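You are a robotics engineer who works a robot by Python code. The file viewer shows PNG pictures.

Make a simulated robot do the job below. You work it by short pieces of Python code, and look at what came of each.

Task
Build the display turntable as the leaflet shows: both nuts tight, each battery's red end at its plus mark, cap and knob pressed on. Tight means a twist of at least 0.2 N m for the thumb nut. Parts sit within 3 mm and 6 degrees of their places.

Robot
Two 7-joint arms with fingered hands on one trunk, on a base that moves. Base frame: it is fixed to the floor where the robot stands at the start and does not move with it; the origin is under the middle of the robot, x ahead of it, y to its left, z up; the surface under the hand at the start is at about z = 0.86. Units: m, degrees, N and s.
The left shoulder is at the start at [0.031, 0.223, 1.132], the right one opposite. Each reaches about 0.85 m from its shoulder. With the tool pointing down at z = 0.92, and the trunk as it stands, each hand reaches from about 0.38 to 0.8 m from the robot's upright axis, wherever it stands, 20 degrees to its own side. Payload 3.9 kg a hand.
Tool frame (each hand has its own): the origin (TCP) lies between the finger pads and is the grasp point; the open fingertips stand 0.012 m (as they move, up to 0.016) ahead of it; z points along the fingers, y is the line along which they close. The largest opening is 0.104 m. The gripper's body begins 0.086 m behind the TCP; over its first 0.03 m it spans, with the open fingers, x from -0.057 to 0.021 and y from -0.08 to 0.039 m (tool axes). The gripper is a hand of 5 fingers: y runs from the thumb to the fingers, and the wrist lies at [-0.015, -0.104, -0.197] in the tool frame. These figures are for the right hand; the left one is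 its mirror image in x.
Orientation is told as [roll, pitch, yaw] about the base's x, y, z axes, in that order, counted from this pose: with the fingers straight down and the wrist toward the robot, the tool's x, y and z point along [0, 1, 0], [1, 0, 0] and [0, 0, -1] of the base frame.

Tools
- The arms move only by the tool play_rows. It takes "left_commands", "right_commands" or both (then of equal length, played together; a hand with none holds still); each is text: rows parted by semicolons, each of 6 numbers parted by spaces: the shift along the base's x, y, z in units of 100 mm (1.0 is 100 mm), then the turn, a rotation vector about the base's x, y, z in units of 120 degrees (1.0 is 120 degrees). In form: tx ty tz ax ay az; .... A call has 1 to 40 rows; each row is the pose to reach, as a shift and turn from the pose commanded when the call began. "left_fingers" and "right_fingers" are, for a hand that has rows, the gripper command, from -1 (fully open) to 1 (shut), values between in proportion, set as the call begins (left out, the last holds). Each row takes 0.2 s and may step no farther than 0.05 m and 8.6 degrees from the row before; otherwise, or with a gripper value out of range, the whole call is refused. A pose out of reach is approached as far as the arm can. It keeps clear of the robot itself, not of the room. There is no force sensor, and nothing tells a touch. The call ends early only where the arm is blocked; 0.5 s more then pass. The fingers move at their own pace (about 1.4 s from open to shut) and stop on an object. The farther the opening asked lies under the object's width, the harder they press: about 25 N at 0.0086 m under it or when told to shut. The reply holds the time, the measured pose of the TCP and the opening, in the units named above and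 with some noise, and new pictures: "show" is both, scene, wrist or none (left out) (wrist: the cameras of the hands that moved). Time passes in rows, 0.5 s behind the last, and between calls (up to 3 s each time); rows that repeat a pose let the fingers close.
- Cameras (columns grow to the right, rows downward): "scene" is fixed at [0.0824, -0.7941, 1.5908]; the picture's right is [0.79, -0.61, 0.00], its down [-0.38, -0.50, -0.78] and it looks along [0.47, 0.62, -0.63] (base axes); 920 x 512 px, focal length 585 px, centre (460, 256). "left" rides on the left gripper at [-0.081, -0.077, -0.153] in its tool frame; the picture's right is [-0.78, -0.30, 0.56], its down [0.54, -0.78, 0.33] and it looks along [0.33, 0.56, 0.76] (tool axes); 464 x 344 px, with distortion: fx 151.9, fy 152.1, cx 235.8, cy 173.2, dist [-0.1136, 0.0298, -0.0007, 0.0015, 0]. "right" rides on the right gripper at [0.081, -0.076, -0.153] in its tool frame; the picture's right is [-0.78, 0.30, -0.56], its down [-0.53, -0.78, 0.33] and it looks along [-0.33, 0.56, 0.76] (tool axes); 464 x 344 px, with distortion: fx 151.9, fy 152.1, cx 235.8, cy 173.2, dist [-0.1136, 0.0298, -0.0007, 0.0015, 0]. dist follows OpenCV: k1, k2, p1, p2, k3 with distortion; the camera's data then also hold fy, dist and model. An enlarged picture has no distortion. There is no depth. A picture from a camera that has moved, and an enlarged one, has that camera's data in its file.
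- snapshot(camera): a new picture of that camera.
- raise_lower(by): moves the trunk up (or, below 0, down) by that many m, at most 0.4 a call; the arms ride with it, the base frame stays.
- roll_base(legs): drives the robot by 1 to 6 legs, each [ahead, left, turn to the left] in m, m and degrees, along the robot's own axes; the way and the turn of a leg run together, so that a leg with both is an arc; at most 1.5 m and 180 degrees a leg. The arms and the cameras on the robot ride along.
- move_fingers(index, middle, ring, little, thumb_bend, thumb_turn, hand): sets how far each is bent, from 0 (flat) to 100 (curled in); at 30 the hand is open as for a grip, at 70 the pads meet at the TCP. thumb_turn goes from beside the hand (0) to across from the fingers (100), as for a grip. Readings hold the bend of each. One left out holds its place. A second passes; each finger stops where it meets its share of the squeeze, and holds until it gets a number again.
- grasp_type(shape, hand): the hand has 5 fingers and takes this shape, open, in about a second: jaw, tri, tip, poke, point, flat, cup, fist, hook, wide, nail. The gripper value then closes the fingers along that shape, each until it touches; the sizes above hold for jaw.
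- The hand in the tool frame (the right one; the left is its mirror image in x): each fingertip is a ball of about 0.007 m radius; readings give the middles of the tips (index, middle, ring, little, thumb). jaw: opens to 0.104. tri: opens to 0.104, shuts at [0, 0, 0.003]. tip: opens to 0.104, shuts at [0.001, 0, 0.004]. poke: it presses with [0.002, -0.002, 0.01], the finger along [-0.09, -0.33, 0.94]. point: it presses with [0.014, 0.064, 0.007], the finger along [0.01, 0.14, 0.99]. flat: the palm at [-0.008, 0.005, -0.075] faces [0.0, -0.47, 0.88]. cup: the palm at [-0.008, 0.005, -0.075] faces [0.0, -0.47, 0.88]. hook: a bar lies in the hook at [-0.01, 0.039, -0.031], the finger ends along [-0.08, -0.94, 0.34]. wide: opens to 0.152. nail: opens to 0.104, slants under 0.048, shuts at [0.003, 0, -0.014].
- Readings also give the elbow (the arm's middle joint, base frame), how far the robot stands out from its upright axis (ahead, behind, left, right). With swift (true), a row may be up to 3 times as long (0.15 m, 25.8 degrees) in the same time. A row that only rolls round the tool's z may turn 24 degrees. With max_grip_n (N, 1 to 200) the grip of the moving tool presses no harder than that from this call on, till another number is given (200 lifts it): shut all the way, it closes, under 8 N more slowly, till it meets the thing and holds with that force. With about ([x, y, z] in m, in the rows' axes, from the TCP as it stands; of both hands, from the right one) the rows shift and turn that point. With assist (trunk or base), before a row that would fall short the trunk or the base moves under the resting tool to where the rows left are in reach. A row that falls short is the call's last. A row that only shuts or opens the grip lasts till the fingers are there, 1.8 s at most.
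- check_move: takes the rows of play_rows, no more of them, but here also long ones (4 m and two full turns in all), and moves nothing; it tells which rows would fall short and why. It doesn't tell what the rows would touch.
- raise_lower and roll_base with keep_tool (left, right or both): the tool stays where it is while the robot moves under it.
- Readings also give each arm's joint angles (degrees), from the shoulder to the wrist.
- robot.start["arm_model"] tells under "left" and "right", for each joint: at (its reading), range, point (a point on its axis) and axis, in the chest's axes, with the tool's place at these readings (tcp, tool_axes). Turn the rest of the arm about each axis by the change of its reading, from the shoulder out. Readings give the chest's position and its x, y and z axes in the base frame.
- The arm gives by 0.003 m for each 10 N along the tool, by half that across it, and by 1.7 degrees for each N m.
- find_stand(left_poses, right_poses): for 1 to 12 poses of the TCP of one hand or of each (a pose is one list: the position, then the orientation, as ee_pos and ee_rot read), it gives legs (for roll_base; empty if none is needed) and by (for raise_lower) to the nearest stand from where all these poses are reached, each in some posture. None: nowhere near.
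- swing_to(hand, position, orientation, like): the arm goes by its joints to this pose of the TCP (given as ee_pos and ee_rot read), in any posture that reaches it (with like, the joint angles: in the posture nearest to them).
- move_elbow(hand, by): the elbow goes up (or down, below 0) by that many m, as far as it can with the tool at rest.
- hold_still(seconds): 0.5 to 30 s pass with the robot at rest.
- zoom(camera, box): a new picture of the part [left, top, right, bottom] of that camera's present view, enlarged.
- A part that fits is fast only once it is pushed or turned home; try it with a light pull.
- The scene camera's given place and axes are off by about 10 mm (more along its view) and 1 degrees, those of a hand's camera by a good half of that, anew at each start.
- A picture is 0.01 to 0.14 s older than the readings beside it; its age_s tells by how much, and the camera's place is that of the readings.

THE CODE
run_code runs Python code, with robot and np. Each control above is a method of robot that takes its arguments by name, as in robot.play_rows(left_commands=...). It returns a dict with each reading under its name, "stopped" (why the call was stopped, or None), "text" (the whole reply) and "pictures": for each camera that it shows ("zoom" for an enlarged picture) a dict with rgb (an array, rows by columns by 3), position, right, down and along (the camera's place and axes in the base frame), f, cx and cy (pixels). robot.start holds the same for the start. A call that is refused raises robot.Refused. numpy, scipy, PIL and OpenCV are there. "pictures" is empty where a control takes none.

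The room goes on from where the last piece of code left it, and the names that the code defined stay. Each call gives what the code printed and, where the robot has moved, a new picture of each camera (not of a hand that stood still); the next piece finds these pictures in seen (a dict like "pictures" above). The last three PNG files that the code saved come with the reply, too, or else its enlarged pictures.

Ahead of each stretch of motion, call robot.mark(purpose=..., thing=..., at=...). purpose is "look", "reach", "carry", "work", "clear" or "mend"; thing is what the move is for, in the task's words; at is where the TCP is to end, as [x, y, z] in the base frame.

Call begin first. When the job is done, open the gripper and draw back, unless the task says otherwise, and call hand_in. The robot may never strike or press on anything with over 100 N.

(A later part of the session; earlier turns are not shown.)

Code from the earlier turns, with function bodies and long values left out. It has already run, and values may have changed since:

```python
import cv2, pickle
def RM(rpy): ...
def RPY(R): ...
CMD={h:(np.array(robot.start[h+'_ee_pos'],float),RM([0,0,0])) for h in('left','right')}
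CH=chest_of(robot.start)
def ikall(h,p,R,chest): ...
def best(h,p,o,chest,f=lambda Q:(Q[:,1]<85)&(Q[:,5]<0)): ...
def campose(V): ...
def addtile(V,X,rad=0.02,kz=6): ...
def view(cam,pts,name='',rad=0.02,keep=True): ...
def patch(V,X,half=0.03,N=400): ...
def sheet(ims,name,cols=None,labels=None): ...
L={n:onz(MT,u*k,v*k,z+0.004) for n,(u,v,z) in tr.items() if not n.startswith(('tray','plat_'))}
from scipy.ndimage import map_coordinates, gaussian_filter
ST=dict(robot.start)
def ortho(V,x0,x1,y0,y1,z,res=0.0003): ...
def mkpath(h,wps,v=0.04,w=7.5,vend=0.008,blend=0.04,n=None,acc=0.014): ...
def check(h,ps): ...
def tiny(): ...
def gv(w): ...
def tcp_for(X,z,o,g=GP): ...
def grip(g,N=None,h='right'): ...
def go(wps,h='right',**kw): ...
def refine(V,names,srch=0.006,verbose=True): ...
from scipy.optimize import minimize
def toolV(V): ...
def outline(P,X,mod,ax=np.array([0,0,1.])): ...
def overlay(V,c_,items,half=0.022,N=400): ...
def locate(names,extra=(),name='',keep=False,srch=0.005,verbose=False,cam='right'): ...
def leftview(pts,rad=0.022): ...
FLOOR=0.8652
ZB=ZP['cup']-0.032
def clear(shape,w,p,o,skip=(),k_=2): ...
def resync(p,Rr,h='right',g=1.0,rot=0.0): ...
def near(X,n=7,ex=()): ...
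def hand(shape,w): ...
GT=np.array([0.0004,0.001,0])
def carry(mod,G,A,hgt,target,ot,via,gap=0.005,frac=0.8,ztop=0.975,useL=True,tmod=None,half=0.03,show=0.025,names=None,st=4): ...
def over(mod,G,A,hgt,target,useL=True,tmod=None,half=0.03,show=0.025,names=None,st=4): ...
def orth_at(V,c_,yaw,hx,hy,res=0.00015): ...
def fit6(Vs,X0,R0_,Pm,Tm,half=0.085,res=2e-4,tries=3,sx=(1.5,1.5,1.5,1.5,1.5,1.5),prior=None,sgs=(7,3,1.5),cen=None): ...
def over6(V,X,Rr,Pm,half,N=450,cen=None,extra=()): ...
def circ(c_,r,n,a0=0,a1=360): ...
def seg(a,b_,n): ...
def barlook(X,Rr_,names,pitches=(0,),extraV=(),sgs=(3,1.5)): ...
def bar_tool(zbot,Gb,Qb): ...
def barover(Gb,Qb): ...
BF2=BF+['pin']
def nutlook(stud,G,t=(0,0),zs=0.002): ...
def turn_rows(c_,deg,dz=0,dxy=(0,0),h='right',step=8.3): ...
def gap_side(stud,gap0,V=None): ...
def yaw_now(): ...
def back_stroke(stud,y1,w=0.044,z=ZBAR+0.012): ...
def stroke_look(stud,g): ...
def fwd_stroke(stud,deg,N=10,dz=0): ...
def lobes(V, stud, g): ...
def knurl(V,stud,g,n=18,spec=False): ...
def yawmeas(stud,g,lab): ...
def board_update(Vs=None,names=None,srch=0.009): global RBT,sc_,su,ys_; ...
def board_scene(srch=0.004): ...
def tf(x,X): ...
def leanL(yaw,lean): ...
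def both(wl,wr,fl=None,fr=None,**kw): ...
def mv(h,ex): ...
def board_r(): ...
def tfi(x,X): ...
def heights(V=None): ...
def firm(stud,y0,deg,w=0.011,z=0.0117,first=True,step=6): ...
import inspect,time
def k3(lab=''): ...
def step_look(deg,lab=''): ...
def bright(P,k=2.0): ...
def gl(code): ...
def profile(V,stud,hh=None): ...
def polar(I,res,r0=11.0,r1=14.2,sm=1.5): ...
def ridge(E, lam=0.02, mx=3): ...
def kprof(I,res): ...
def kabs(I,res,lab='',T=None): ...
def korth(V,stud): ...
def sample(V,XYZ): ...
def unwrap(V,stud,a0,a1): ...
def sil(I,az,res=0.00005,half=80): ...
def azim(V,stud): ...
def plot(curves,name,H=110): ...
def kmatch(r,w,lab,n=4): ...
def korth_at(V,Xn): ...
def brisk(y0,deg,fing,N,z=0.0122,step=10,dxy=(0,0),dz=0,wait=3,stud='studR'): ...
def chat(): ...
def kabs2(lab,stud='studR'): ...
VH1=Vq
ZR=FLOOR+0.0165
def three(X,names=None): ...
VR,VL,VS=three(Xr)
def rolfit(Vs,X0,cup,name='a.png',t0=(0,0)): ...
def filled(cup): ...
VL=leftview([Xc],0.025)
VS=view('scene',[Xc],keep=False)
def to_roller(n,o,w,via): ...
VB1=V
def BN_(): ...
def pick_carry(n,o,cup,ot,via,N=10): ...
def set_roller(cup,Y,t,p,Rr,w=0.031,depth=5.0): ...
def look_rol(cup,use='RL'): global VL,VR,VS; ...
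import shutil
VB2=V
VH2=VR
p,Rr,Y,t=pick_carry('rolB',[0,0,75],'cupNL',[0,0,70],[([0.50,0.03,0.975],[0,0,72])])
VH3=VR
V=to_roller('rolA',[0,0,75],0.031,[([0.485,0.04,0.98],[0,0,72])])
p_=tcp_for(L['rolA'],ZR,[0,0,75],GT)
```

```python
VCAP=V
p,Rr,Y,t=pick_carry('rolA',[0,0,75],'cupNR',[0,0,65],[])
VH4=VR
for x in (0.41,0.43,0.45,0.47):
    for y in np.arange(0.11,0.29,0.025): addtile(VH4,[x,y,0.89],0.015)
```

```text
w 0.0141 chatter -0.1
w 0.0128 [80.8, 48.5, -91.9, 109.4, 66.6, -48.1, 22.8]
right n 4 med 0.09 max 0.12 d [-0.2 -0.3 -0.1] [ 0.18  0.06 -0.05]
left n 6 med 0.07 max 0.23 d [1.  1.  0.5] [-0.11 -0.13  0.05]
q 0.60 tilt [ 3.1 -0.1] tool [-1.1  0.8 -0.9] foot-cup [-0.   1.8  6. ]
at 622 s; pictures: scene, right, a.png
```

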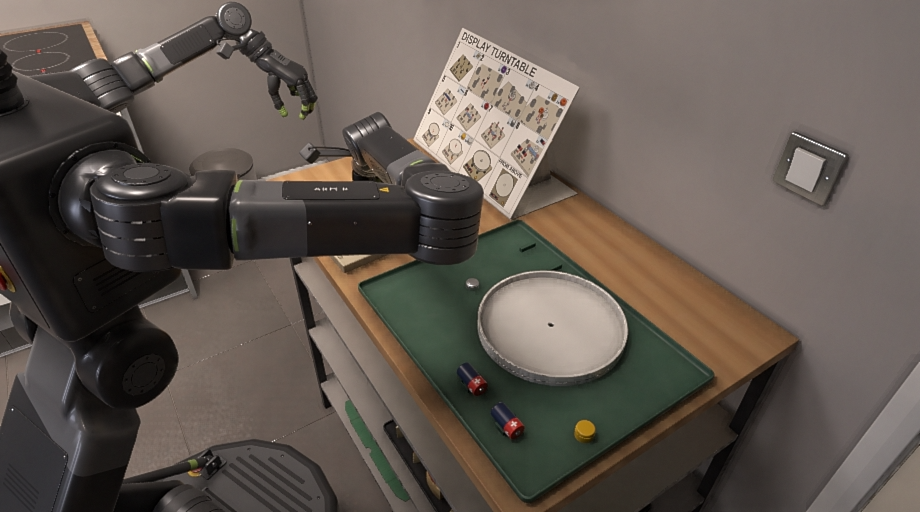

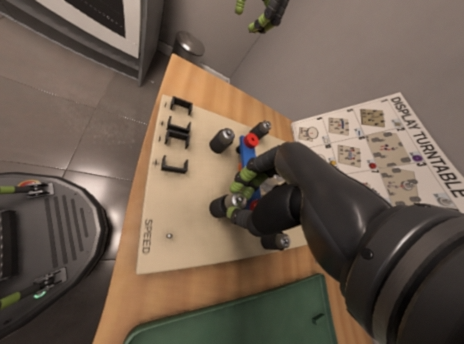

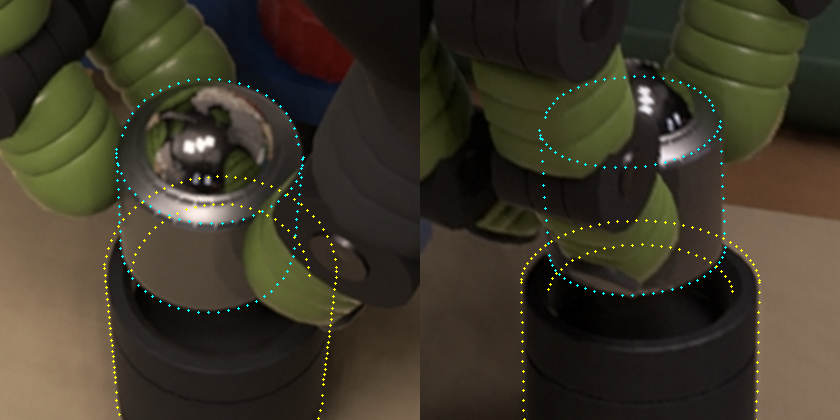

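```python
set_roller('cupNR',Y,t,p,Rr);shutil.copy('a.png','b.png');assert 'cuprNR' in BF2
def grid(V,x0,x1,y0,y1,z,res=0.00014,k=1.8):
    im=bright(ortho(V,x0,x1,y0,y1,z,res),k)
    for x in np.arange(np.ceil(x0*100),x1*100):
        r_=int((x1-x/100)/res);cv2.line(im,(0,r_),(8,r_),(255,255,0));cv2.putText(im,'%d'%(x*10),(10,r_+4),0,0.35,(255,255,0))
    for y in np.arange(np.ceil(y0*100),y1*100):
        c_=int((y1-y/100)/res);cv2.line(im,(c_,0),(c_,8),(255,255,0));cv2.putText(im,'%d'%(y*10),(c_-10,20),0,0.35,(255,255,0))
    return im
sheet([grid(V_,0.41,0.475,0.11,0.29,ZB+0.012) for V_ in(VH3,VH1,VH4)],'a.png',1)
for V_ in(VH3,VH1,VH4):print(np.round(campose(V_)[0],3))
```

```text
in cup: depth 5.3 off [ 0.6 -0.5] tilt [4.1 1.8] q 0.52
[0.408 0.153 1.09 ]
[0.445 0.195 1.079]
[0.402 0.055 1.089]
at 625 s; pictures: scene, right, b.png, a.png
```

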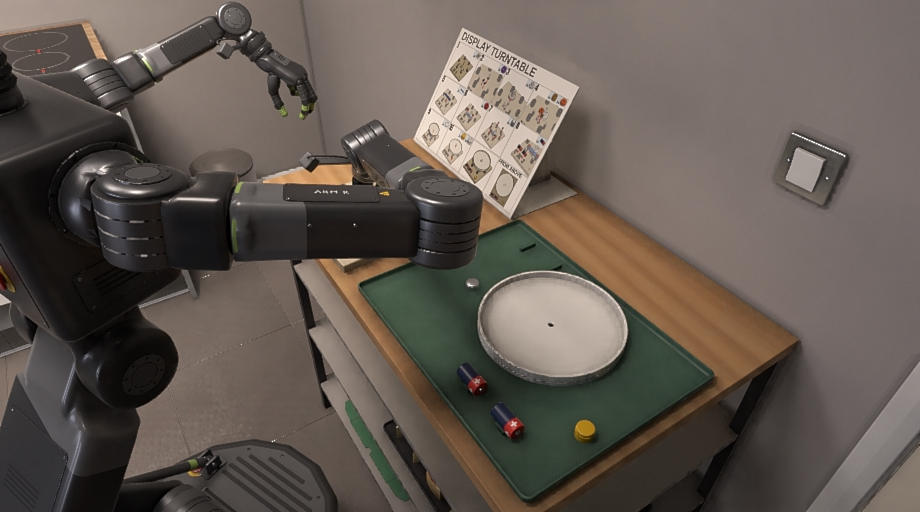

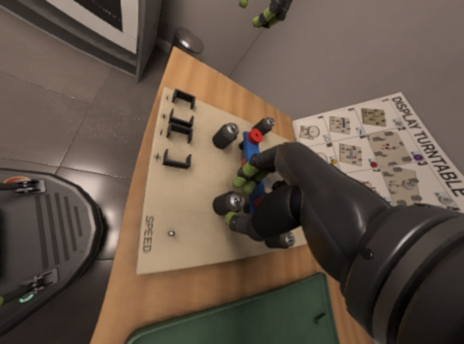

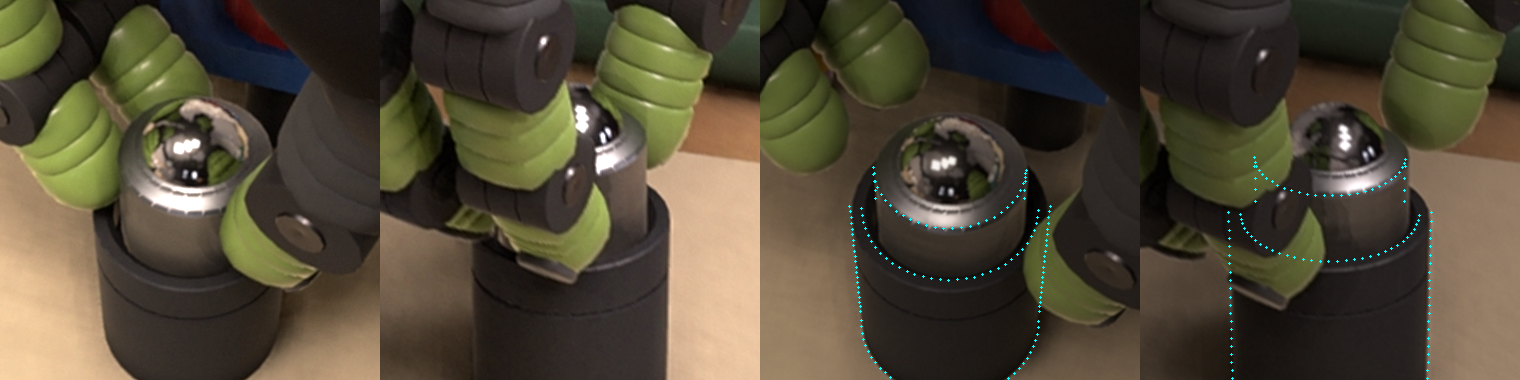

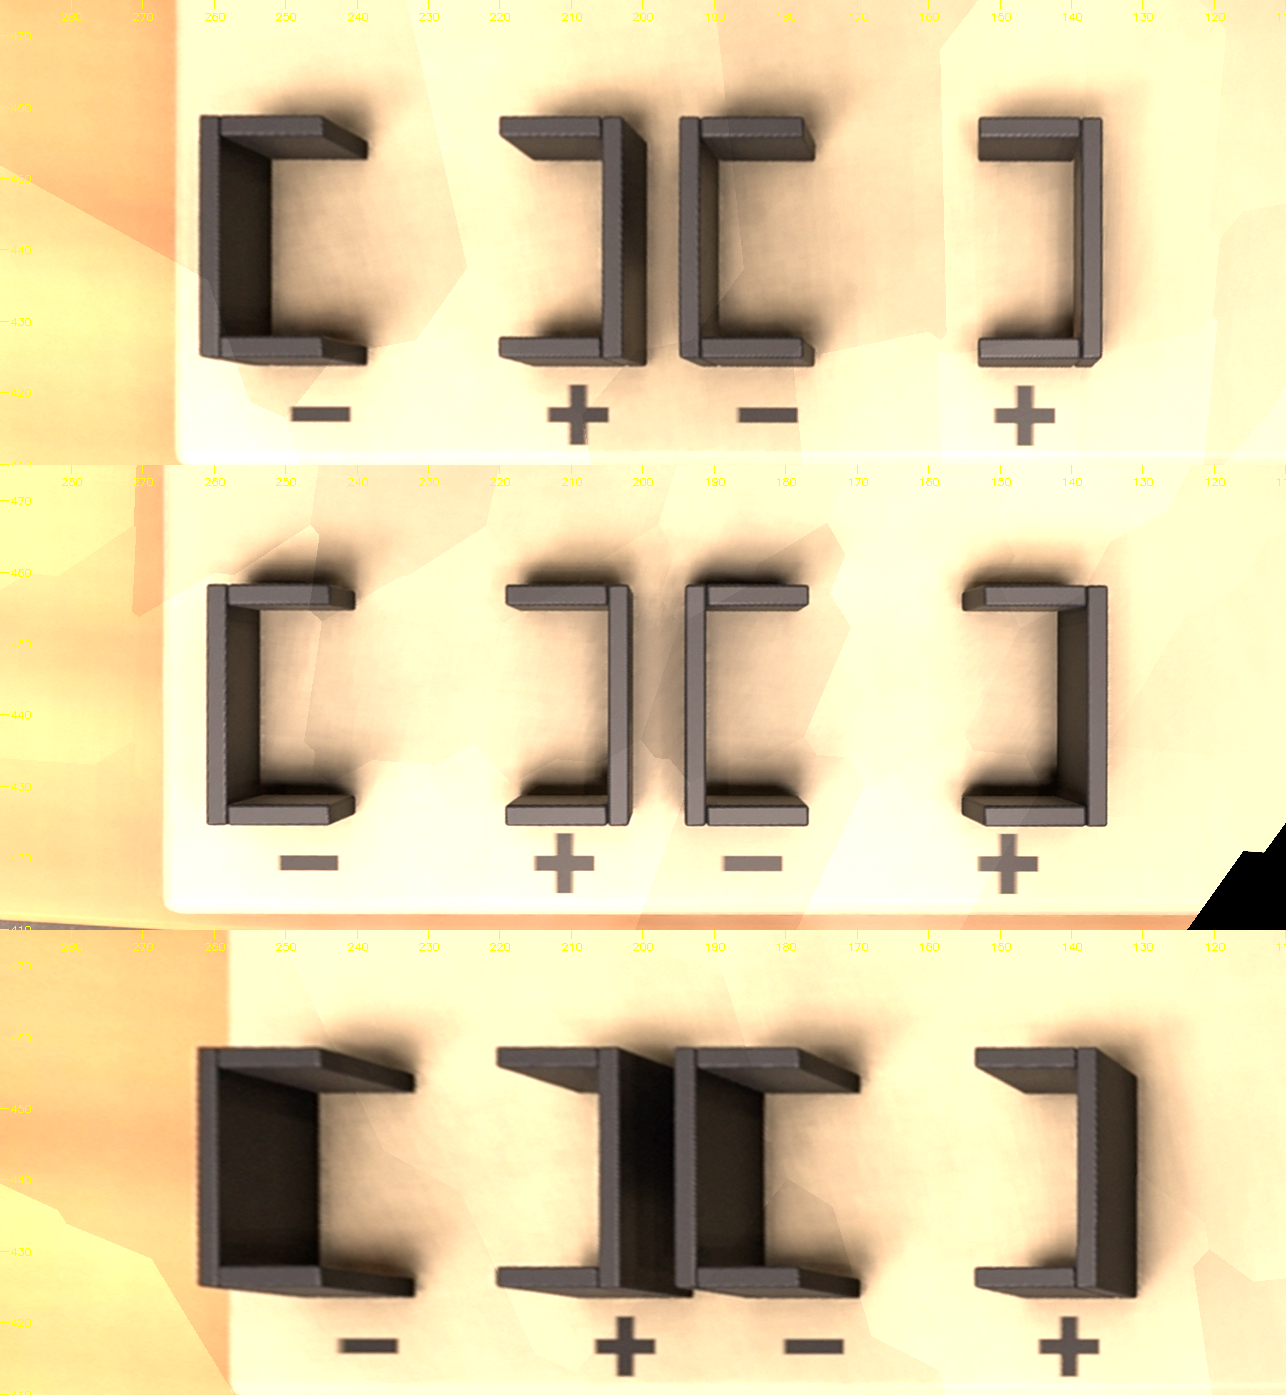

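```python
L['batH1']=np.array([0.4414,0.2313,ZB+0.013]);L['batH2']=np.array([0.4413,0.1650,ZB+0.013])
VSb=view('scene',[],keep=False)
for y in (-0.33,-0.36,-0.42,-0.45):addtile(VSb,[0.445,y,0.88],0.03)
sheet([grid(V_,0.405,0.485,-0.48,-0.30,FLOOR+0.013,k=1.6) for V_ in(VB2,VB1)],'a.png',1)
sheet([bright(patch(V_,[x,y,0.878],0.045,480),1.6) for V_,x,y in((VB2,0.447,-0.345),(VSb,0.447,-0.345),(VB1,0.44,-0.4345),(VSb,0.44,-0.4345))],'b.png',2)
for V_ in(VB2,VB1):print(np.round(campose(V_)[0],3))
for X_ in([0.447,-0.345,0.885],[0.44,-0.4345,0.885],L['batH1']+[0,0,0.008],L['batH2']+[0,0,0.008]):
    print([(y,best('right',X_,[0,0,y],CH)) for y in(-3,)])
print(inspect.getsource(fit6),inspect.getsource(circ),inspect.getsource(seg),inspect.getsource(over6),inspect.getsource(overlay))
```

```text
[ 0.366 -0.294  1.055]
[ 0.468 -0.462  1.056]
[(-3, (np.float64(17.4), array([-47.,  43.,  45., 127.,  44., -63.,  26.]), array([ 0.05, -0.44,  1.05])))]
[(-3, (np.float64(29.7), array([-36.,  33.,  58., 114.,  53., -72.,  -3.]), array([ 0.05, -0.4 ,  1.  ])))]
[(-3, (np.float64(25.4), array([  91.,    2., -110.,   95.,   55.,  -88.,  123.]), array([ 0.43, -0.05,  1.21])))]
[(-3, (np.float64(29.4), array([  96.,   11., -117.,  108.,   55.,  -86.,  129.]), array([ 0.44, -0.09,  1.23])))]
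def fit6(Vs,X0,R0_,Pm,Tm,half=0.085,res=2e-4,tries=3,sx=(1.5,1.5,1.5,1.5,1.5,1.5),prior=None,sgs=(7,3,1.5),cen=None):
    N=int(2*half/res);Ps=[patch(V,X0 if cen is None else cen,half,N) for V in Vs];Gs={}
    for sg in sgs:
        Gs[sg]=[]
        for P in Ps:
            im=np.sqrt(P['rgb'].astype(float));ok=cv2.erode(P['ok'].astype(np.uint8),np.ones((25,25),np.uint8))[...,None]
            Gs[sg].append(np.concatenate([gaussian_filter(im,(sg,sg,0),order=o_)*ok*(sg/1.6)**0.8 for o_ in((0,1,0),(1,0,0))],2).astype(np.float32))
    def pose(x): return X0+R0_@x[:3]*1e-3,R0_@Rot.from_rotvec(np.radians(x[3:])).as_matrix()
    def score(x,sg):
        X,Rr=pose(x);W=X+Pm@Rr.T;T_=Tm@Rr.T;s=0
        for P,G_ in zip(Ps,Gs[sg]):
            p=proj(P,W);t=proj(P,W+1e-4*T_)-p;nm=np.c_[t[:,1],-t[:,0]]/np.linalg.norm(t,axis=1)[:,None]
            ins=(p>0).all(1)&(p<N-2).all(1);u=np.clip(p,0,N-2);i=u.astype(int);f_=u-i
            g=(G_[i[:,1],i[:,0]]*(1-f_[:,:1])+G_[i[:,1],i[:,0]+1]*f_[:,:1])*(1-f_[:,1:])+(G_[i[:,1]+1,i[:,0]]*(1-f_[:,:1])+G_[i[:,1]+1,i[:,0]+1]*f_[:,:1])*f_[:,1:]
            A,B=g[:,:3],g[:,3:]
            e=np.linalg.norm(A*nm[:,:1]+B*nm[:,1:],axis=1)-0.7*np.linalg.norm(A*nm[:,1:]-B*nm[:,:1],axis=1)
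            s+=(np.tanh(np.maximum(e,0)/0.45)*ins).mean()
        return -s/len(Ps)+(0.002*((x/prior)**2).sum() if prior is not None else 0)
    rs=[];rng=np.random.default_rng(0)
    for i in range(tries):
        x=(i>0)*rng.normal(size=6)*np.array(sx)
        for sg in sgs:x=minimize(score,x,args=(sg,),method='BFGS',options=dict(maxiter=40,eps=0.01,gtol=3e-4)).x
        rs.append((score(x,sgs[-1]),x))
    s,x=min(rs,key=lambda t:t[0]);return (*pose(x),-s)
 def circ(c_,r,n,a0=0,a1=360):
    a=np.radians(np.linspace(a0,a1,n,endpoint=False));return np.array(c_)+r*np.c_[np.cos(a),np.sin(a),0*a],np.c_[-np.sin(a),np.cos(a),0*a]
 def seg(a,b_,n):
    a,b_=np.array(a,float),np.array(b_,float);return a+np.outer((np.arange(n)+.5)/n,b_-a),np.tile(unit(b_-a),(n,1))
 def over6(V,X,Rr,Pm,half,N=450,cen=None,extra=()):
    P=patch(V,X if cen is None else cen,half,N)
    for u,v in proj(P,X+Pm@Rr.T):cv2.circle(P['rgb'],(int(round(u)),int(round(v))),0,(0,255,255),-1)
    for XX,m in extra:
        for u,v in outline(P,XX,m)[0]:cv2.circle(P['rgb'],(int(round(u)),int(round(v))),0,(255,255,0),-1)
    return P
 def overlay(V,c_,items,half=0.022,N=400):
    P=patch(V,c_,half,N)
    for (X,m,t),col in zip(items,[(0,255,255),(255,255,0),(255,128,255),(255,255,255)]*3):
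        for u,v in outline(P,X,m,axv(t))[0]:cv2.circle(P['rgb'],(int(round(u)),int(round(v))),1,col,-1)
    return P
at 625 s; pictures: a.png, b.png
```

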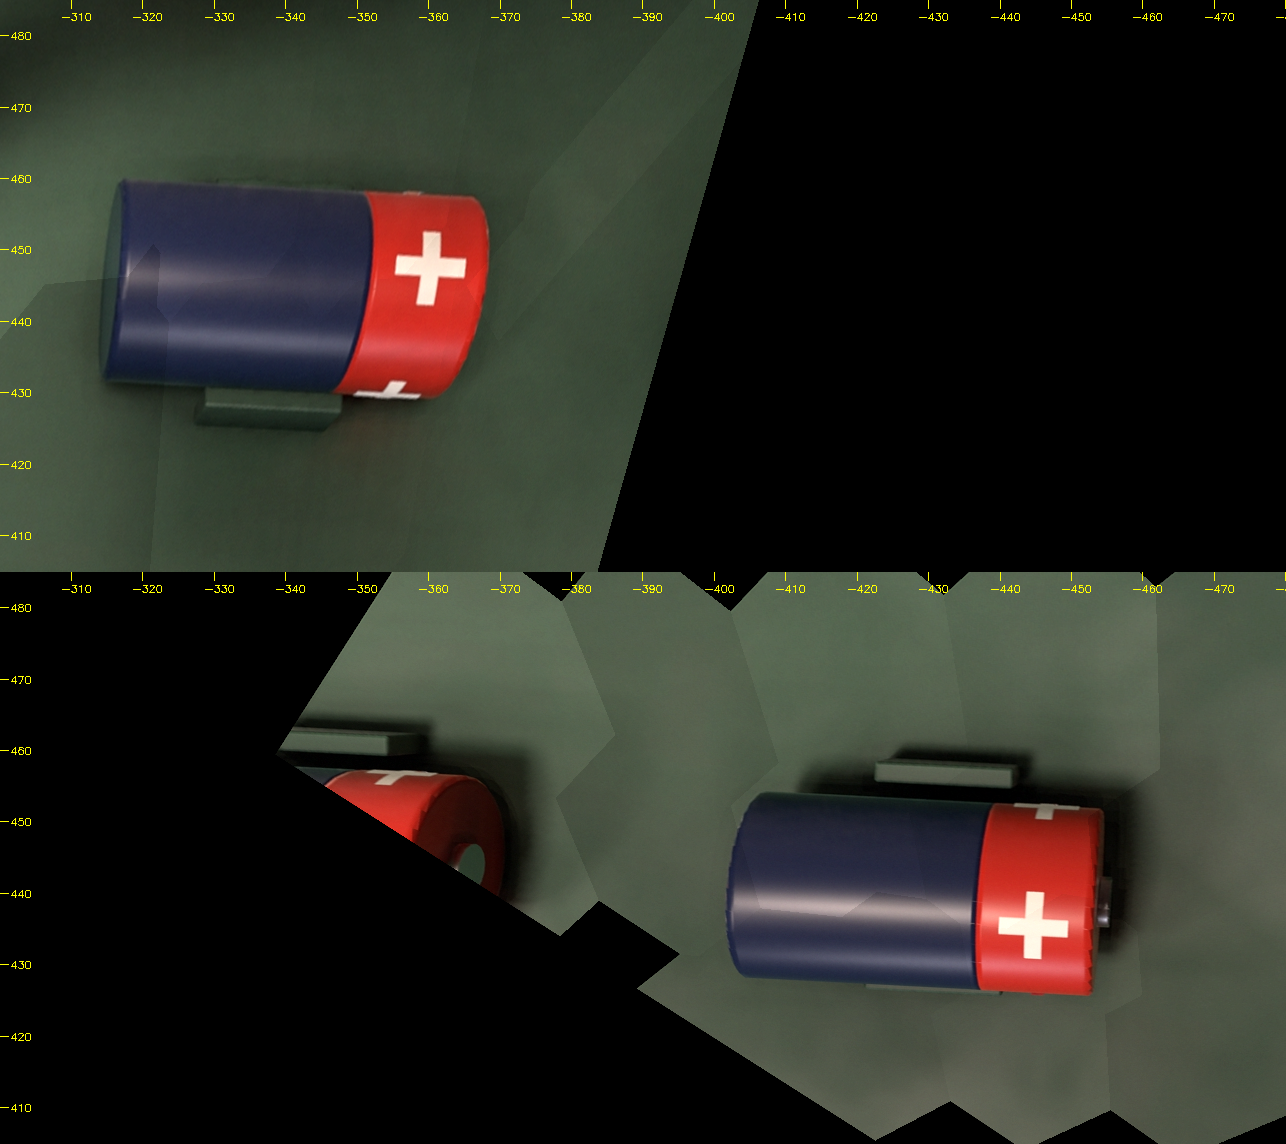

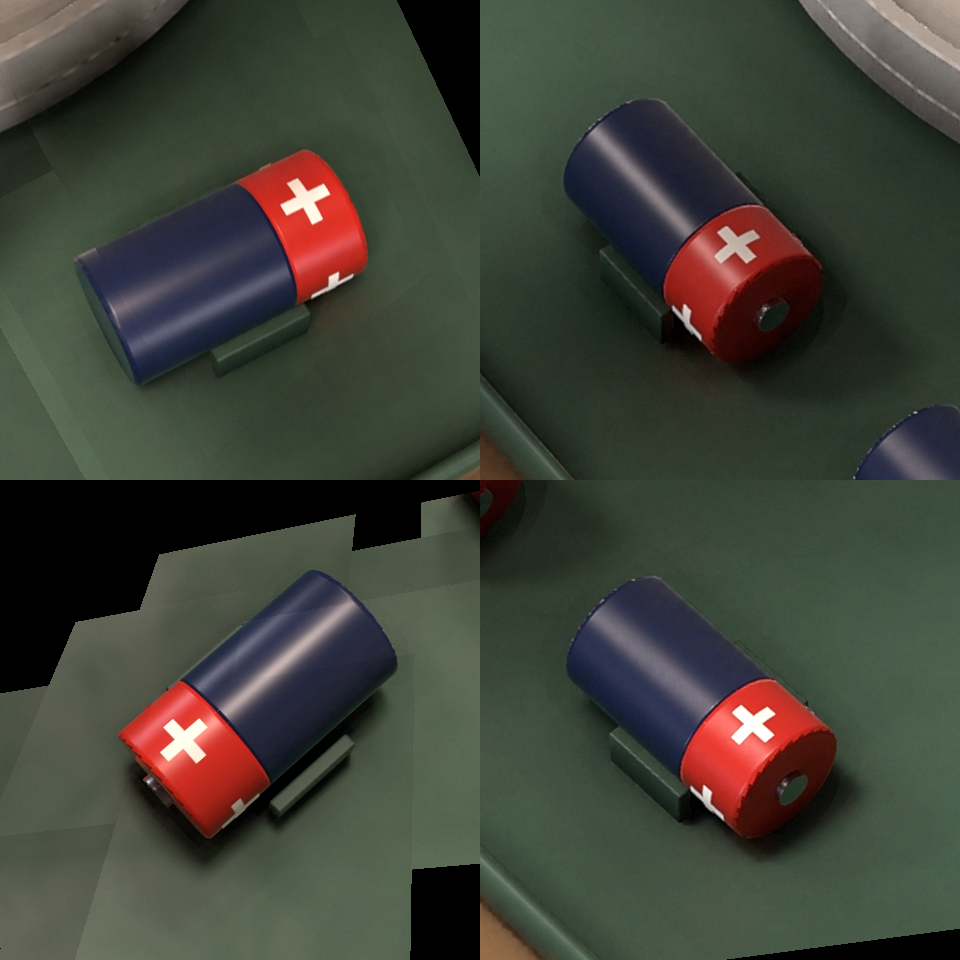

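```python
def batmod(P,X,ax):
    fc=(P['position']-X)@ax
    return [('c',12.7,25.2,'full' if fc>0.04 else 'front'),('c',13,-8.6,'front'),('c',12.8,-23.6,'full' if fc<-0.04 else 'front'),('s',13,-22,24)]
def bax(yw,pt): yw,pt=np.radians([yw,pt]);return np.array([-np.sin(yw)*np.cos(pt),np.cos(yw)*np.cos(pt),np.sin(pt)])
def fitbat(Vs,X0,yw0,zs=0.001,tries=5,half=0.04,res=1.4e-4,ps=None,name='a.png',N2=450):
    N=int(2*half/res);Ps=[patch(V,X0,half,N) for V in Vs];Gs={}
    for sg in(7,3,1.6):
        Gs[sg]=[]
        for P in Ps:
            im=np.sqrt(P['rgb'].astype(float));ok=cv2.erode(P['ok'].astype(np.uint8),np.ones((21,21),np.uint8))[...,None]
            Gs[sg].append(np.concatenate([gaussian_filter(im,(sg,sg,0),order=o_)*ok*(sg/1.6)**0.8 for o_ in((0,1,0),(1,0,0))],2).astype(np.float32))
    mods=[batmod(P,X0,bax(yw0,0)) for P in Ps]
    def score(x,sg):
        s=0
        for P,G_,mod in zip(Ps,Gs[sg],mods):
            p,nm=outline(P,X0+x[:3]*1e-3,mod,bax(yw0+2*x[3],2*x[4]));u=np.clip(p,0,N-2);i=u.astype(int);f_=u-i
            g_=(G_[i[:,1],i[:,0]]*(1-f_[:,:1])+G_[i[:,1],i[:,0]+1]*f_[:,:1])*(1-f_[:,1:])+(G_[i[:,1]+1,i[:,0]]*(1-f_[:,:1])+G_[i[:,1]+1,i[:,0]+1]*f_[:,:1])*f_[:,1:]
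            A,B=g_[:,:3],g_[:,3:]
            e=np.linalg.norm(A*nm[:,:1]+B*nm[:,1:],axis=1)-0.7*np.linalg.norm(A*nm[:,1:]-B*nm[:,:1],axis=1);s+=np.tanh(np.maximum(e,0)/0.3).mean()
        return -s/len(Ps)+0.002*(x[2]*1e-3/zs)**2+(0.002*(2*x[4]/ps)**2 if ps else 0)
    rs=[];rng=np.random.default_rng(0)
    for i in range(tries):
        x=(i>0)*rng.normal(size=5)*[1,1,.5,.7,.5]
        for sg in(7,3,1.6):x=minimize(score,x,args=(sg,),method='BFGS',options=dict(maxiter=25,eps=0.02,gtol=1e-3)).x
        rs.append((score(x,1.6),x))
    s,x=min(rs,key=lambda t:t[0]);Xb=X0+x[:3]*1e-3;yw,pt=yw0+2*x[3],2*x[4];ims=[]
    for V,mod in zip(Vs,mods):
        P=patch(V,Xb,half,N2);P['rgb']=bright(P,1.4)
        for u,v in outline(P,Xb,mod,bax(yw,pt))[0]:cv2.circle(P['rgb'],(int(round(u)),int(round(v))),1,(0,255,255),-1)
        ims.append(P)
    print('bat q %.2f'%-s,np.round(Xb,4),'yaw %.1f pitch %.1f'%(yw,pt));return Xb,yw,pt,ims
Xb1,yb1,_,i1=fitbat([VB2,VSb],np.array([0.4448,-0.3413,FLOOR+0.013]),-2.9,0.0003,ps=0.5,N2=380)
Xb2,yb2,_,i2=fitbat([VB1,VSb],np.array([0.44,-0.430,FLOOR+0.013]),-2.9,0.0003,ps=0.5,N2=380)
sheet(i1+i2,'a.png');L['bat1'],L['bat2']=Xb1,Xb2
ZBAT=FLOOR+0.0205;p0,Rc=CMD['right'];o=[0,0,yb1];pt=tcp_for(Xb1,ZBAT,o,np.array([0,0.001,0]))
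ps=mkpath('right',[(np.r_[p0[:2],0.98],Rc),([0.48,-0.15,0.98],[0,0,30]),(pt+[0,0,0.06],o),(pt,o)]);print(check('right',ps)[:600])
```

```text
bat q 0.70 [ 0.4447 -0.3401  0.8773] yaw -3.7 pitch -1.7
bat q 0.75 [ 0.4401 -0.4301  0.8774] yaw -3.3 pitch -0.5
every row is in reach
at 625 s; pictures: scene, a.png
```

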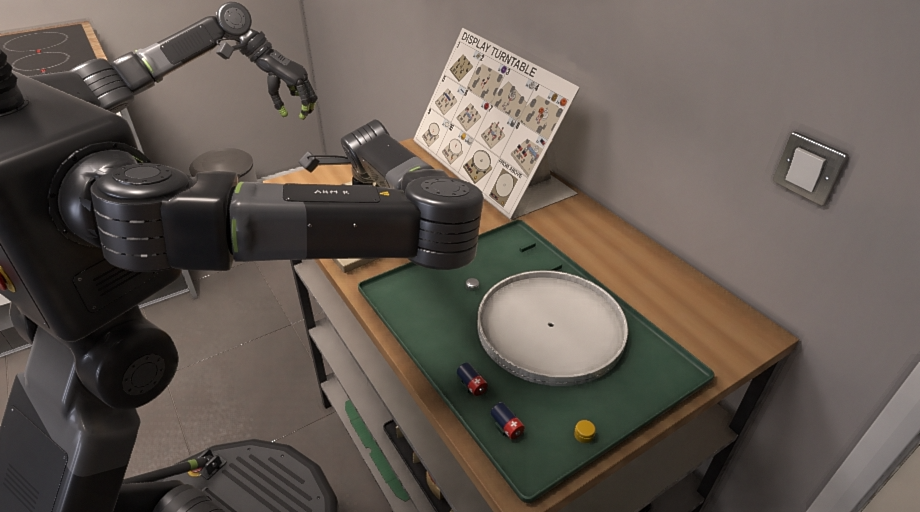

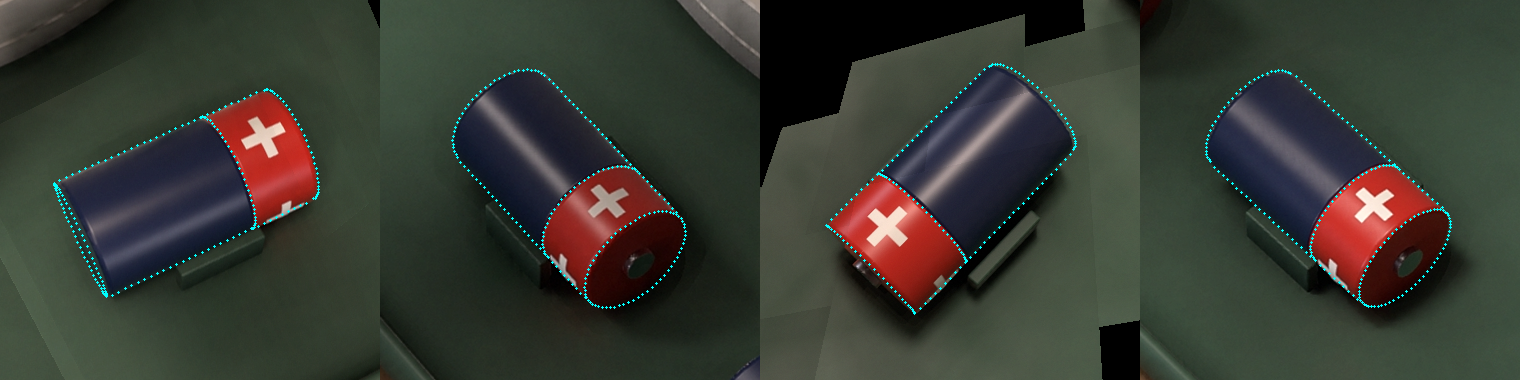

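```python
def batmod(P,X,ax):
    fc=(P['position']-X)@ax
    return [('c',12.6,24.8,'full' if fc>0.04 else 'front'),('c',13,-8.6,'front'),('c',12.8,-23.4,'full' if fc<-0.04 else 'front'),('s',13,-22,24)]
GB=np.array([0,0.0005,0])
def to_bat(n,via):
    X_=L[n];o=[0,0,-3.1];p0,Rc=CMD['right'];hv=tcp_for(X_,ZBAT+0.022,o,GB)
    robot.mark(purpose='reach',thing='battery',at=[*hv[:2],ZBAT])
    go([(np.r_[p0[:2],0.975],Rc)]+via+[(np.r_[hv[:2],0.95],o),(hv,o)],vend=0.007,blend=0.03,right_fingers=gv(0.038))
    V,p,Rr=locate(['plat','knob','cap'],[X_]);addtile(V,X_,0.035);addtile(V,X_+[0,0.02,0]);addtile(V,X_-[0,0.02,0])
    Xb,yw,pt,ims=fitbat([V],np.r_[X_[:2],FLOOR+0.0128],-3.1,0.0001,ps=0.3);sheet(ims,'a.png')
    print('off map',np.round((Xb-X_)*1000,1),'in tool',np.round(Rr.T@(Xb-p)*1000,1),ST['right_joint angles'],ST['right_ee_pos'],list(V['obs']));resync(p,Rr);return Xb,yw
Xb,yw=to_bat('bat1',[([0.48,-0.15,0.98],[0,0,30])])
```

```text
cam [ 0.4438 -0.34    0.9072] [-0.1  0.1 -3.1] - cmd [-0.4  0.1 -0.5] n 2
bat q 0.67 [ 0.4445 -0.3396  0.8779] yaw -3.3 pitch -0.0
off map [-0.3  0.5  0.6] in tool [ 0.5  0.7 29.3] [80.1, 116.3, -107.5, 129.8, 40.7, -41.6, 60.5] [0.4455, -0.3403, 0.907] ['plat', 'cap']
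at 630 s; pictures: scene, right, a.png
```

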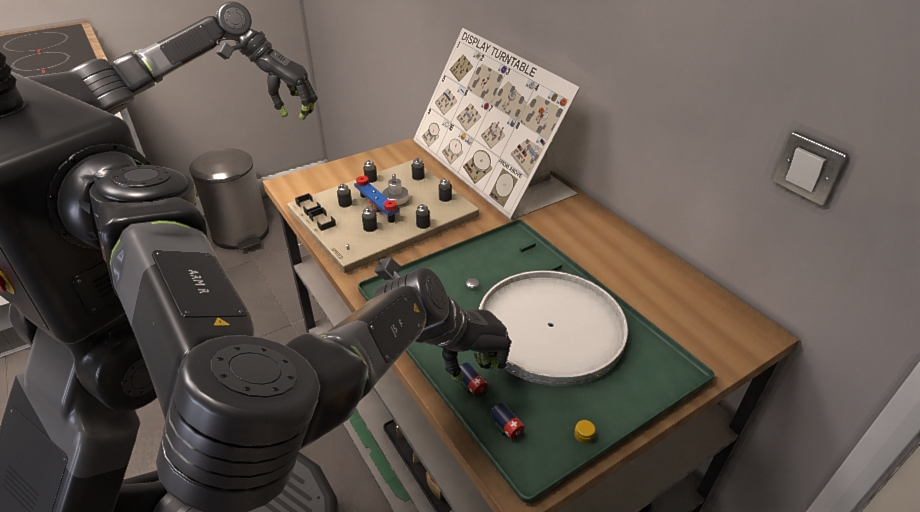

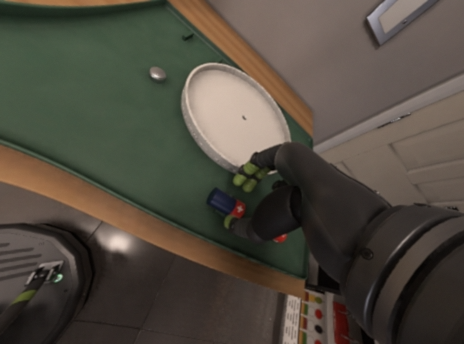

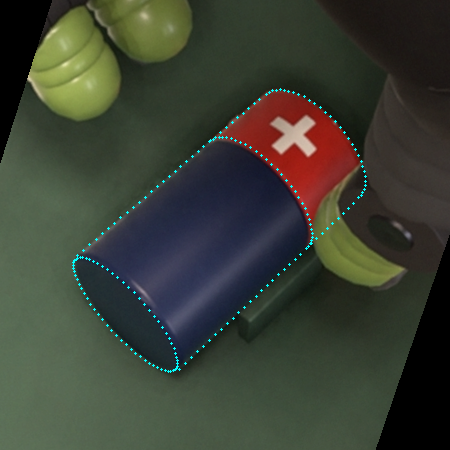

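```python
def look_bat(H,G,zs=0.001):
    global VR,VL,VS
    p,Rr=CMD['right'];VR=view('right',[],keep=False);refine(VR,BF2,0.006);VL=leftview([]);refine(VL,BF2);VS=view('scene',[],keep=False)
    p,Rr=toolV(VR);resync(p,Rr);X_=p+Rr@G
    for V in(VR,VL,VS):
        for dy in(0,0.022,-0.022):addtile(V,X_+[0,dy,0],0.02);addtile(V,L[H]+[0,dy,0],0.02)
    Xb,yw,pt,ims=fitbat([VR,VL],X_,RPY(Rr)[2],zs)
    print('in tool',np.round(Rr.T@(Xb-p)*1000,1),'battery-holder',np.round((Xb-L[H])*1000,1),'w',ST['right_gripper_width'])
    ims.append(bright(patch(VS,Xb,0.04,450),1.5));sheet(ims,'a.png');return p,Rr,Xb,yw,pt
def bat_carry(n,Xb,yw,H,via):
    o=[0,0,yw];go([(tcp_for(Xb,ZBAT,o,GB),o)],vend=0.005);grip(1,12);print('w',ST['right_gripper_width'],'chatter',chat());assert 0.017<ST['right_gripper_width']<0.029
    ot=[0,0,-0.1];G=np.array([0,0.0005,ZBAT-FLOOR-0.0128]);tp=L[H]+[0,0,0.019]-RM(ot)@G
    robot.mark(purpose='carry',thing='battery',at=(tp-[0,0,0.016]).tolist());p0=CMD['right'][0]
    go([(np.r_[p0[:2],0.955],o)]+via+[(np.r_[tp[:2],0.965],ot),(tp,ot)],vend=0.005,blend=0.03,acc=0.011)
    return look_bat(H,G)
p,Rr,Xb,yw,pt=bat_carry('bat1',Xb,yw,'batH1',[([0.45,-0.05,0.97],[0,0,0])])
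```

```text
w 0.0211 chatter 3.5
Traceback (most recent call last):
  File "code158", line 16, in <module>
    p,Rr,Xb,yw,pt=bat_carry('bat1',Xb,yw,'batH1',[([0.45,-0.05,0.97],[0,0,0])])
                  ~~~~~~~~~^^^^^^^^^^^^^^^^^^^^^^^^^^^^^^^^^^^^^^^^^^^^^^^^^^^^
  File "code158", line 14, in bat_carry
    go([(np.r_[p0[:2],0.955],o)]+via+[(np.r_[tp[:2],0.965],ot),(tp,ot)],vend=0.005,blend=0.03,acc=0.011)
    ~~^^^^^^^^^^^^^^^^^^^^^^^^^^^^^^^^^^^^^^^^^^^^^^^^^^^^^^^^^^^^^^^^^^^^^^^^^^^^^^^^^^^^^^^^^^^^^^^^^^
  File "code30", line 18, in go
    if 'every row' not in t: raise RuntimeError(t)
                             ^^^^^^^^^^^^^^^^^^^^^
RuntimeError: right hand would fall short: row 7, 8 (row 7: joint 4 at its end (1 is at the shoulder); short by 0.01 m and 0.0 degrees; another posture of the arm reaches the last pose; with assist the robot looks for a place from which the rows are in reach)
at 632 s; pictures: scene, right
```

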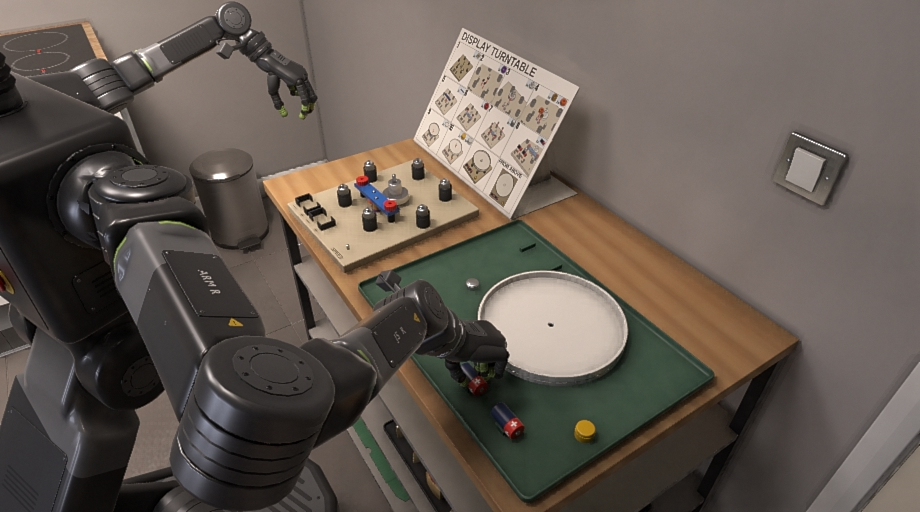

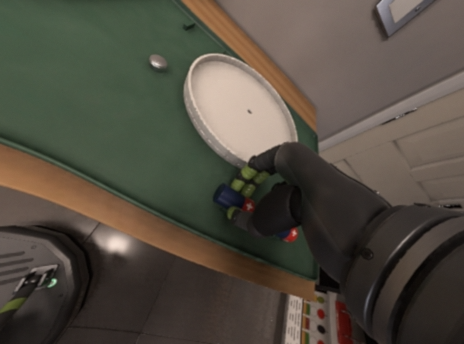

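```python
def bat_go(o,H,via):
    ot=[0,0,-0.1];G=np.array([0,0.0005,ZBAT-FLOOR-0.0128]);tp=L[H]+[0,0,0.019]-RM(ot)@G
    robot.mark(purpose='carry',thing='battery',at=(tp-[0,0,0.016]).tolist());p0=CMD['right'][0]
    go([(np.r_[p0[:2],0.935],o)]+via+[(np.r_[tp[:2],0.965],ot),(tp,ot)],vend=0.005,blend=0.03,acc=0.011)
    return look_bat(H,G)
p,Rr,Xb,yw,pt=bat_go([0,0,yw],'batH1',[([0.51,-0.22,0.955],[0,0,5]),([0.50,-0.03,0.972],[0,0,8])])
```

```text
right n 3 med 0.03 max 0.03 d [-0.8  0.3 -1.5] [-0.07 -0.11 -0.05]
left n 5 med 0.08 max 0.14 d [0.4 2.5 0.3] [-0.04 -0.04  0.01]
bat q 0.17 [0.4426 0.2377 0.9153] yaw 0.7 pitch -0.4
in tool [5.5 2.1 7.7] battery-holder [ 1.2  6.4 19.5] w 0.0
at 638 s; pictures: scene, right, a.png
```

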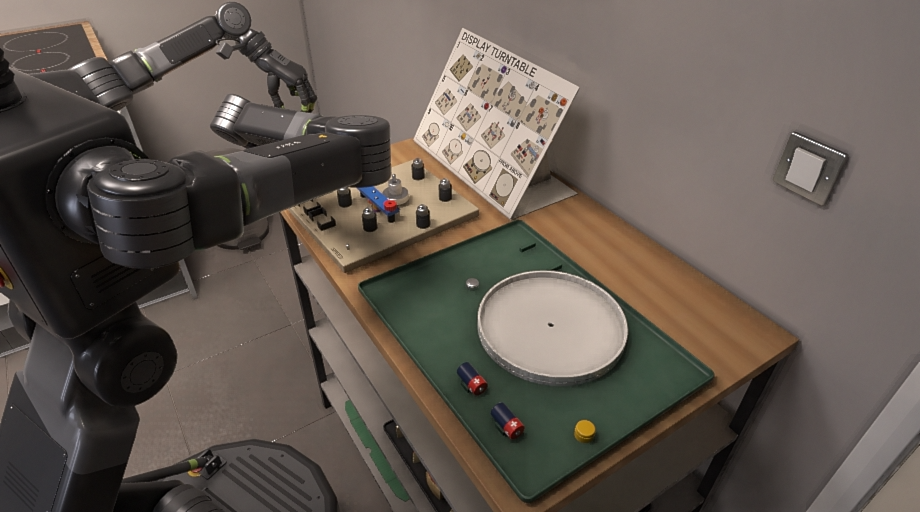

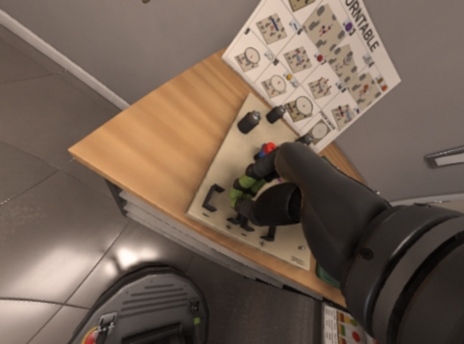

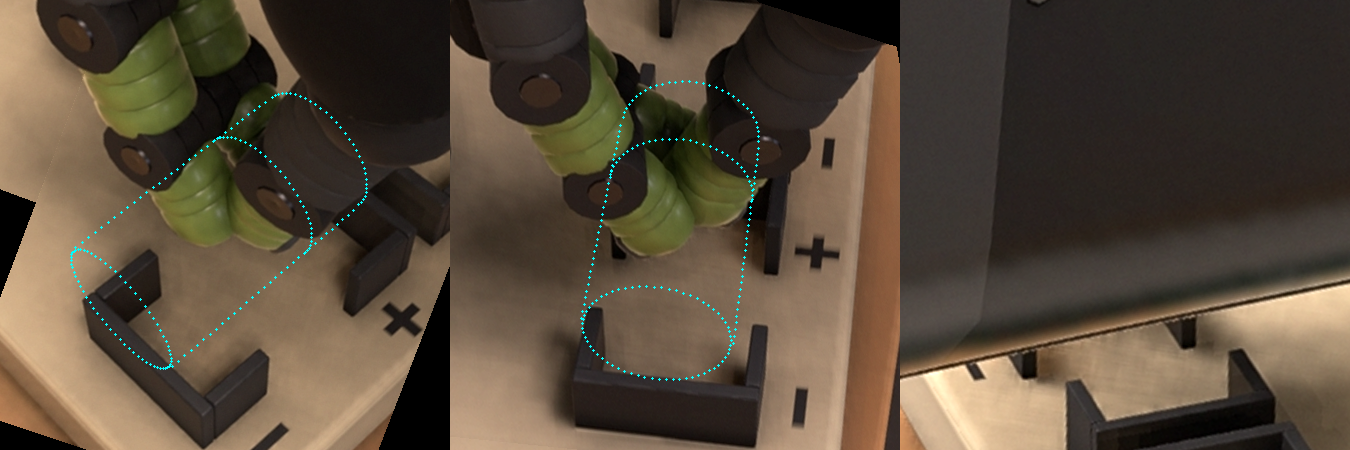

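```python
VSb=view('scene',[],keep=False)
for y in (-0.33,-0.36,-0.42,-0.45):addtile(VSb,[0.445,y,0.88],0.03)
Xa,ya,pa,i1=fitbat([VSb],L['bat1'].copy(),-3.1,0.0002,ps=0.5);Xa2,_,_,i2=fitbat([VSb],L['bat2'].copy(),-3.1,0.0002,ps=0.5);sheet(i1+i2,'a.png')
print(np.round((Xa-L['bat1'])*1000,1),np.round((Xa2-L['bat2'])*1000,1))
for X_ in(L['bat1'],L['bat2'],L['batH1'],L['batH2']):
    print(best('right',X_+[0,0,0.008],[0,0,88],CH),best('right',X_+[0,0,0.08],[0,0,88],CH)[0])
for H in('batH1','batH2'):print(clear('tri',0.058,L[H]+[0,0,0.012],[0,0,90]))
```

```text
bat q 0.86 [ 0.4448 -0.3395  0.8773] yaw -3.5 pitch -0.2
bat q 0.85 [ 0.4398 -0.4301  0.8773] yaw -3.2 pitch -0.5
[ 0.1  0.6 -0.1] [-0.3 -0.  -0.1]
(np.float64(29.3), array([-33.,  60.,  37.,  94., 102., -86., -83.]), array([ 0.15, -0.46,  1.09])) 24.7
(np.float64(25.2), array([-41.,  65.,  43.,  78., 109., -90., -98.]), array([ 0.16, -0.47,  1.12])) 17.4
(np.float64(47.8), array([ 76.,  25., -91.,  95.,  73., -46.,   4.]), array([ 0.44, -0.17,  1.14])) 45.6
(np.float64(39.2), array([  87.,   35., -107.,  105.,   78.,  -35.,    7.]), array([ 0.44, -0.23,  1.2 ])) 35.8
[(35.5, 'cuprNL'), (40.1, 'cupNL')]
[(18.7, 'cuprNL'), (29.2, 'cupNL')]
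at 638 s; pictures: a.png
```

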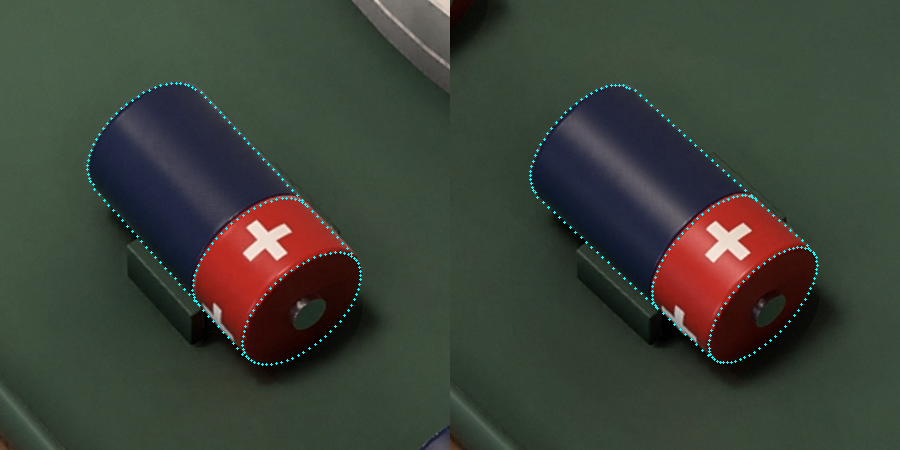

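```python
ZBAT=FLOOR+0.0200;p0,Rc=CMD['right']
for n,H in(('bat1','batH1'),('bat2','batH2')):
    o=[0,0,86.9];pt=tcp_for(L[n],ZBAT,o,np.zeros(3))
    ps=[(np.r_[p0[:2],0.97],Rc),([0.48,-0.05,0.975],RM([0,0,45])),([0.47,-0.2,0.96],RM([0,0,70])),(pt+[0,0,0.06],RM(o)),(pt,RM(o)),(pt+[0,0,0.06],RM(o)),([0.45,-0.05,0.965],RM([0,0,88])),(L[H]+[0,0,0.07],RM([0,0,90])),(L[H]+[0,0,0.01],RM([0,0,90]))]
    print(n,check('right',[(np.array(a),b) for a,b in ps])[:500])
    r_=ikall('right',pt,RM(o),CH);Q,M,E=r_;m_=(Q[:,0]>30);i=np.where(m_,M,-99).argmax();print(M[i],np.round(Q[i]),np.round(E[i],2))
tiny()
```

```text
bat1 every row is in reach
46.03031216515001 [ 63. 101. -94.  95. -42.  56.  81.] [ 0.2  -0.48  1.24]
bat2 every row is in reach
45.84901969300944 [ 56. 101. -92.  78. -33.  66.  65.] [ 0.2  -0.48  1.25]
at 638 s; pictures: scene
```

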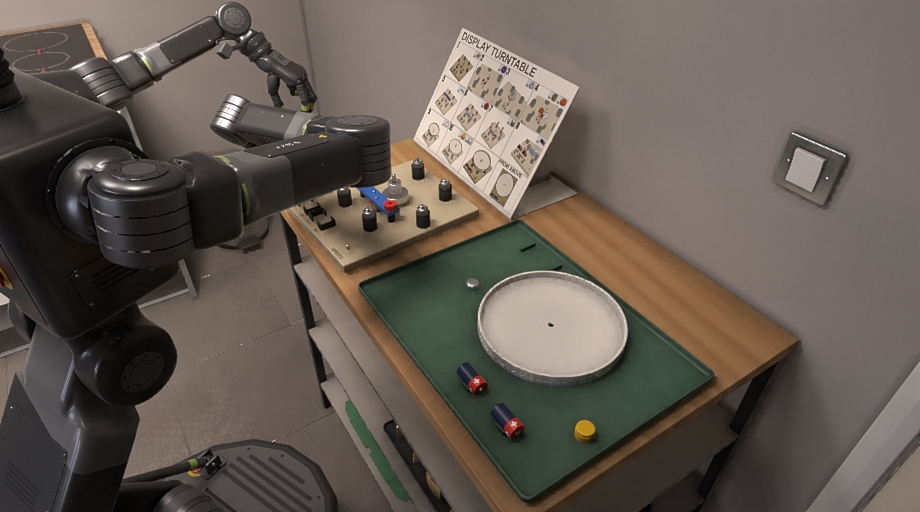

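```python
GB=np.array([0,0.0,0])
def to_bat(n,via,purpose='reach'):
    X_=L[n];o=[0,0,86.8];p0,Rc=CMD['right'];hv=tcp_for(X_,ZBAT+0.022,o,GB)
    robot.mark(purpose=purpose,thing='battery',at=[*hv[:2],ZBAT])
    go([(np.r_[p0[:2],0.97],Rc)]+via+[(np.r_[hv[:2],0.95],o),(hv,o)],vend=0.007,blend=0.03,right_fingers=gv(0.063))
    V=view('right',[X_],keep=False);p,Rr=toolV(V);addtile(V,X_,0.035);addtile(V,X_+[0,0.02,0]);addtile(V,X_-[0,0.02,0])
    Xb,yw,pt,ims=fitbat([V],np.r_[X_[:2],FLOOR+0.0125],-3.2,0.0001,ps=0.3)
    print('cam-cmd',np.round((p-CMD['right'][0])*1000,1),'off map',np.round((Xb-X_)*1000,1),'in tool',np.round(Rr.T@(Xb-p)*1000,1),ST['right_joint angles'],ST['right_ee_pos'],ST['right_fingertips']);resync(p,Rr)
    sheet(ims,'a.png');return Xb,yw
Xb,yw=to_bat('bat1',[([0.48,-0.05,0.975],[0,0,45]),([0.47,-0.2,0.96],[0,0,70])],'mend')
```

```text
bat q 0.82 [ 0.4448 -0.3403  0.8777] yaw -3.2 pitch -0.6
cam-cmd [ 0.4 -4.   1.2] off map [ 0.1 -0.2  0.4] in tool [ 0.4  3.6 30.7] [87.2, 104.0, -107.1, 96.5, 128.8, -64.1, -90.4] [0.4463, -0.3419, 0.9065] [[0.0079, 0.0389, 0.0041], [-0.0097, 0.0386, 0.0045], [-0.0252, -0.0071, -0.0562], [-0.0359, -0.0075, -0.0628], [0.0003, -0.0381, 0.0027]]
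at 643 s; pictures: scene, right, a.png
```

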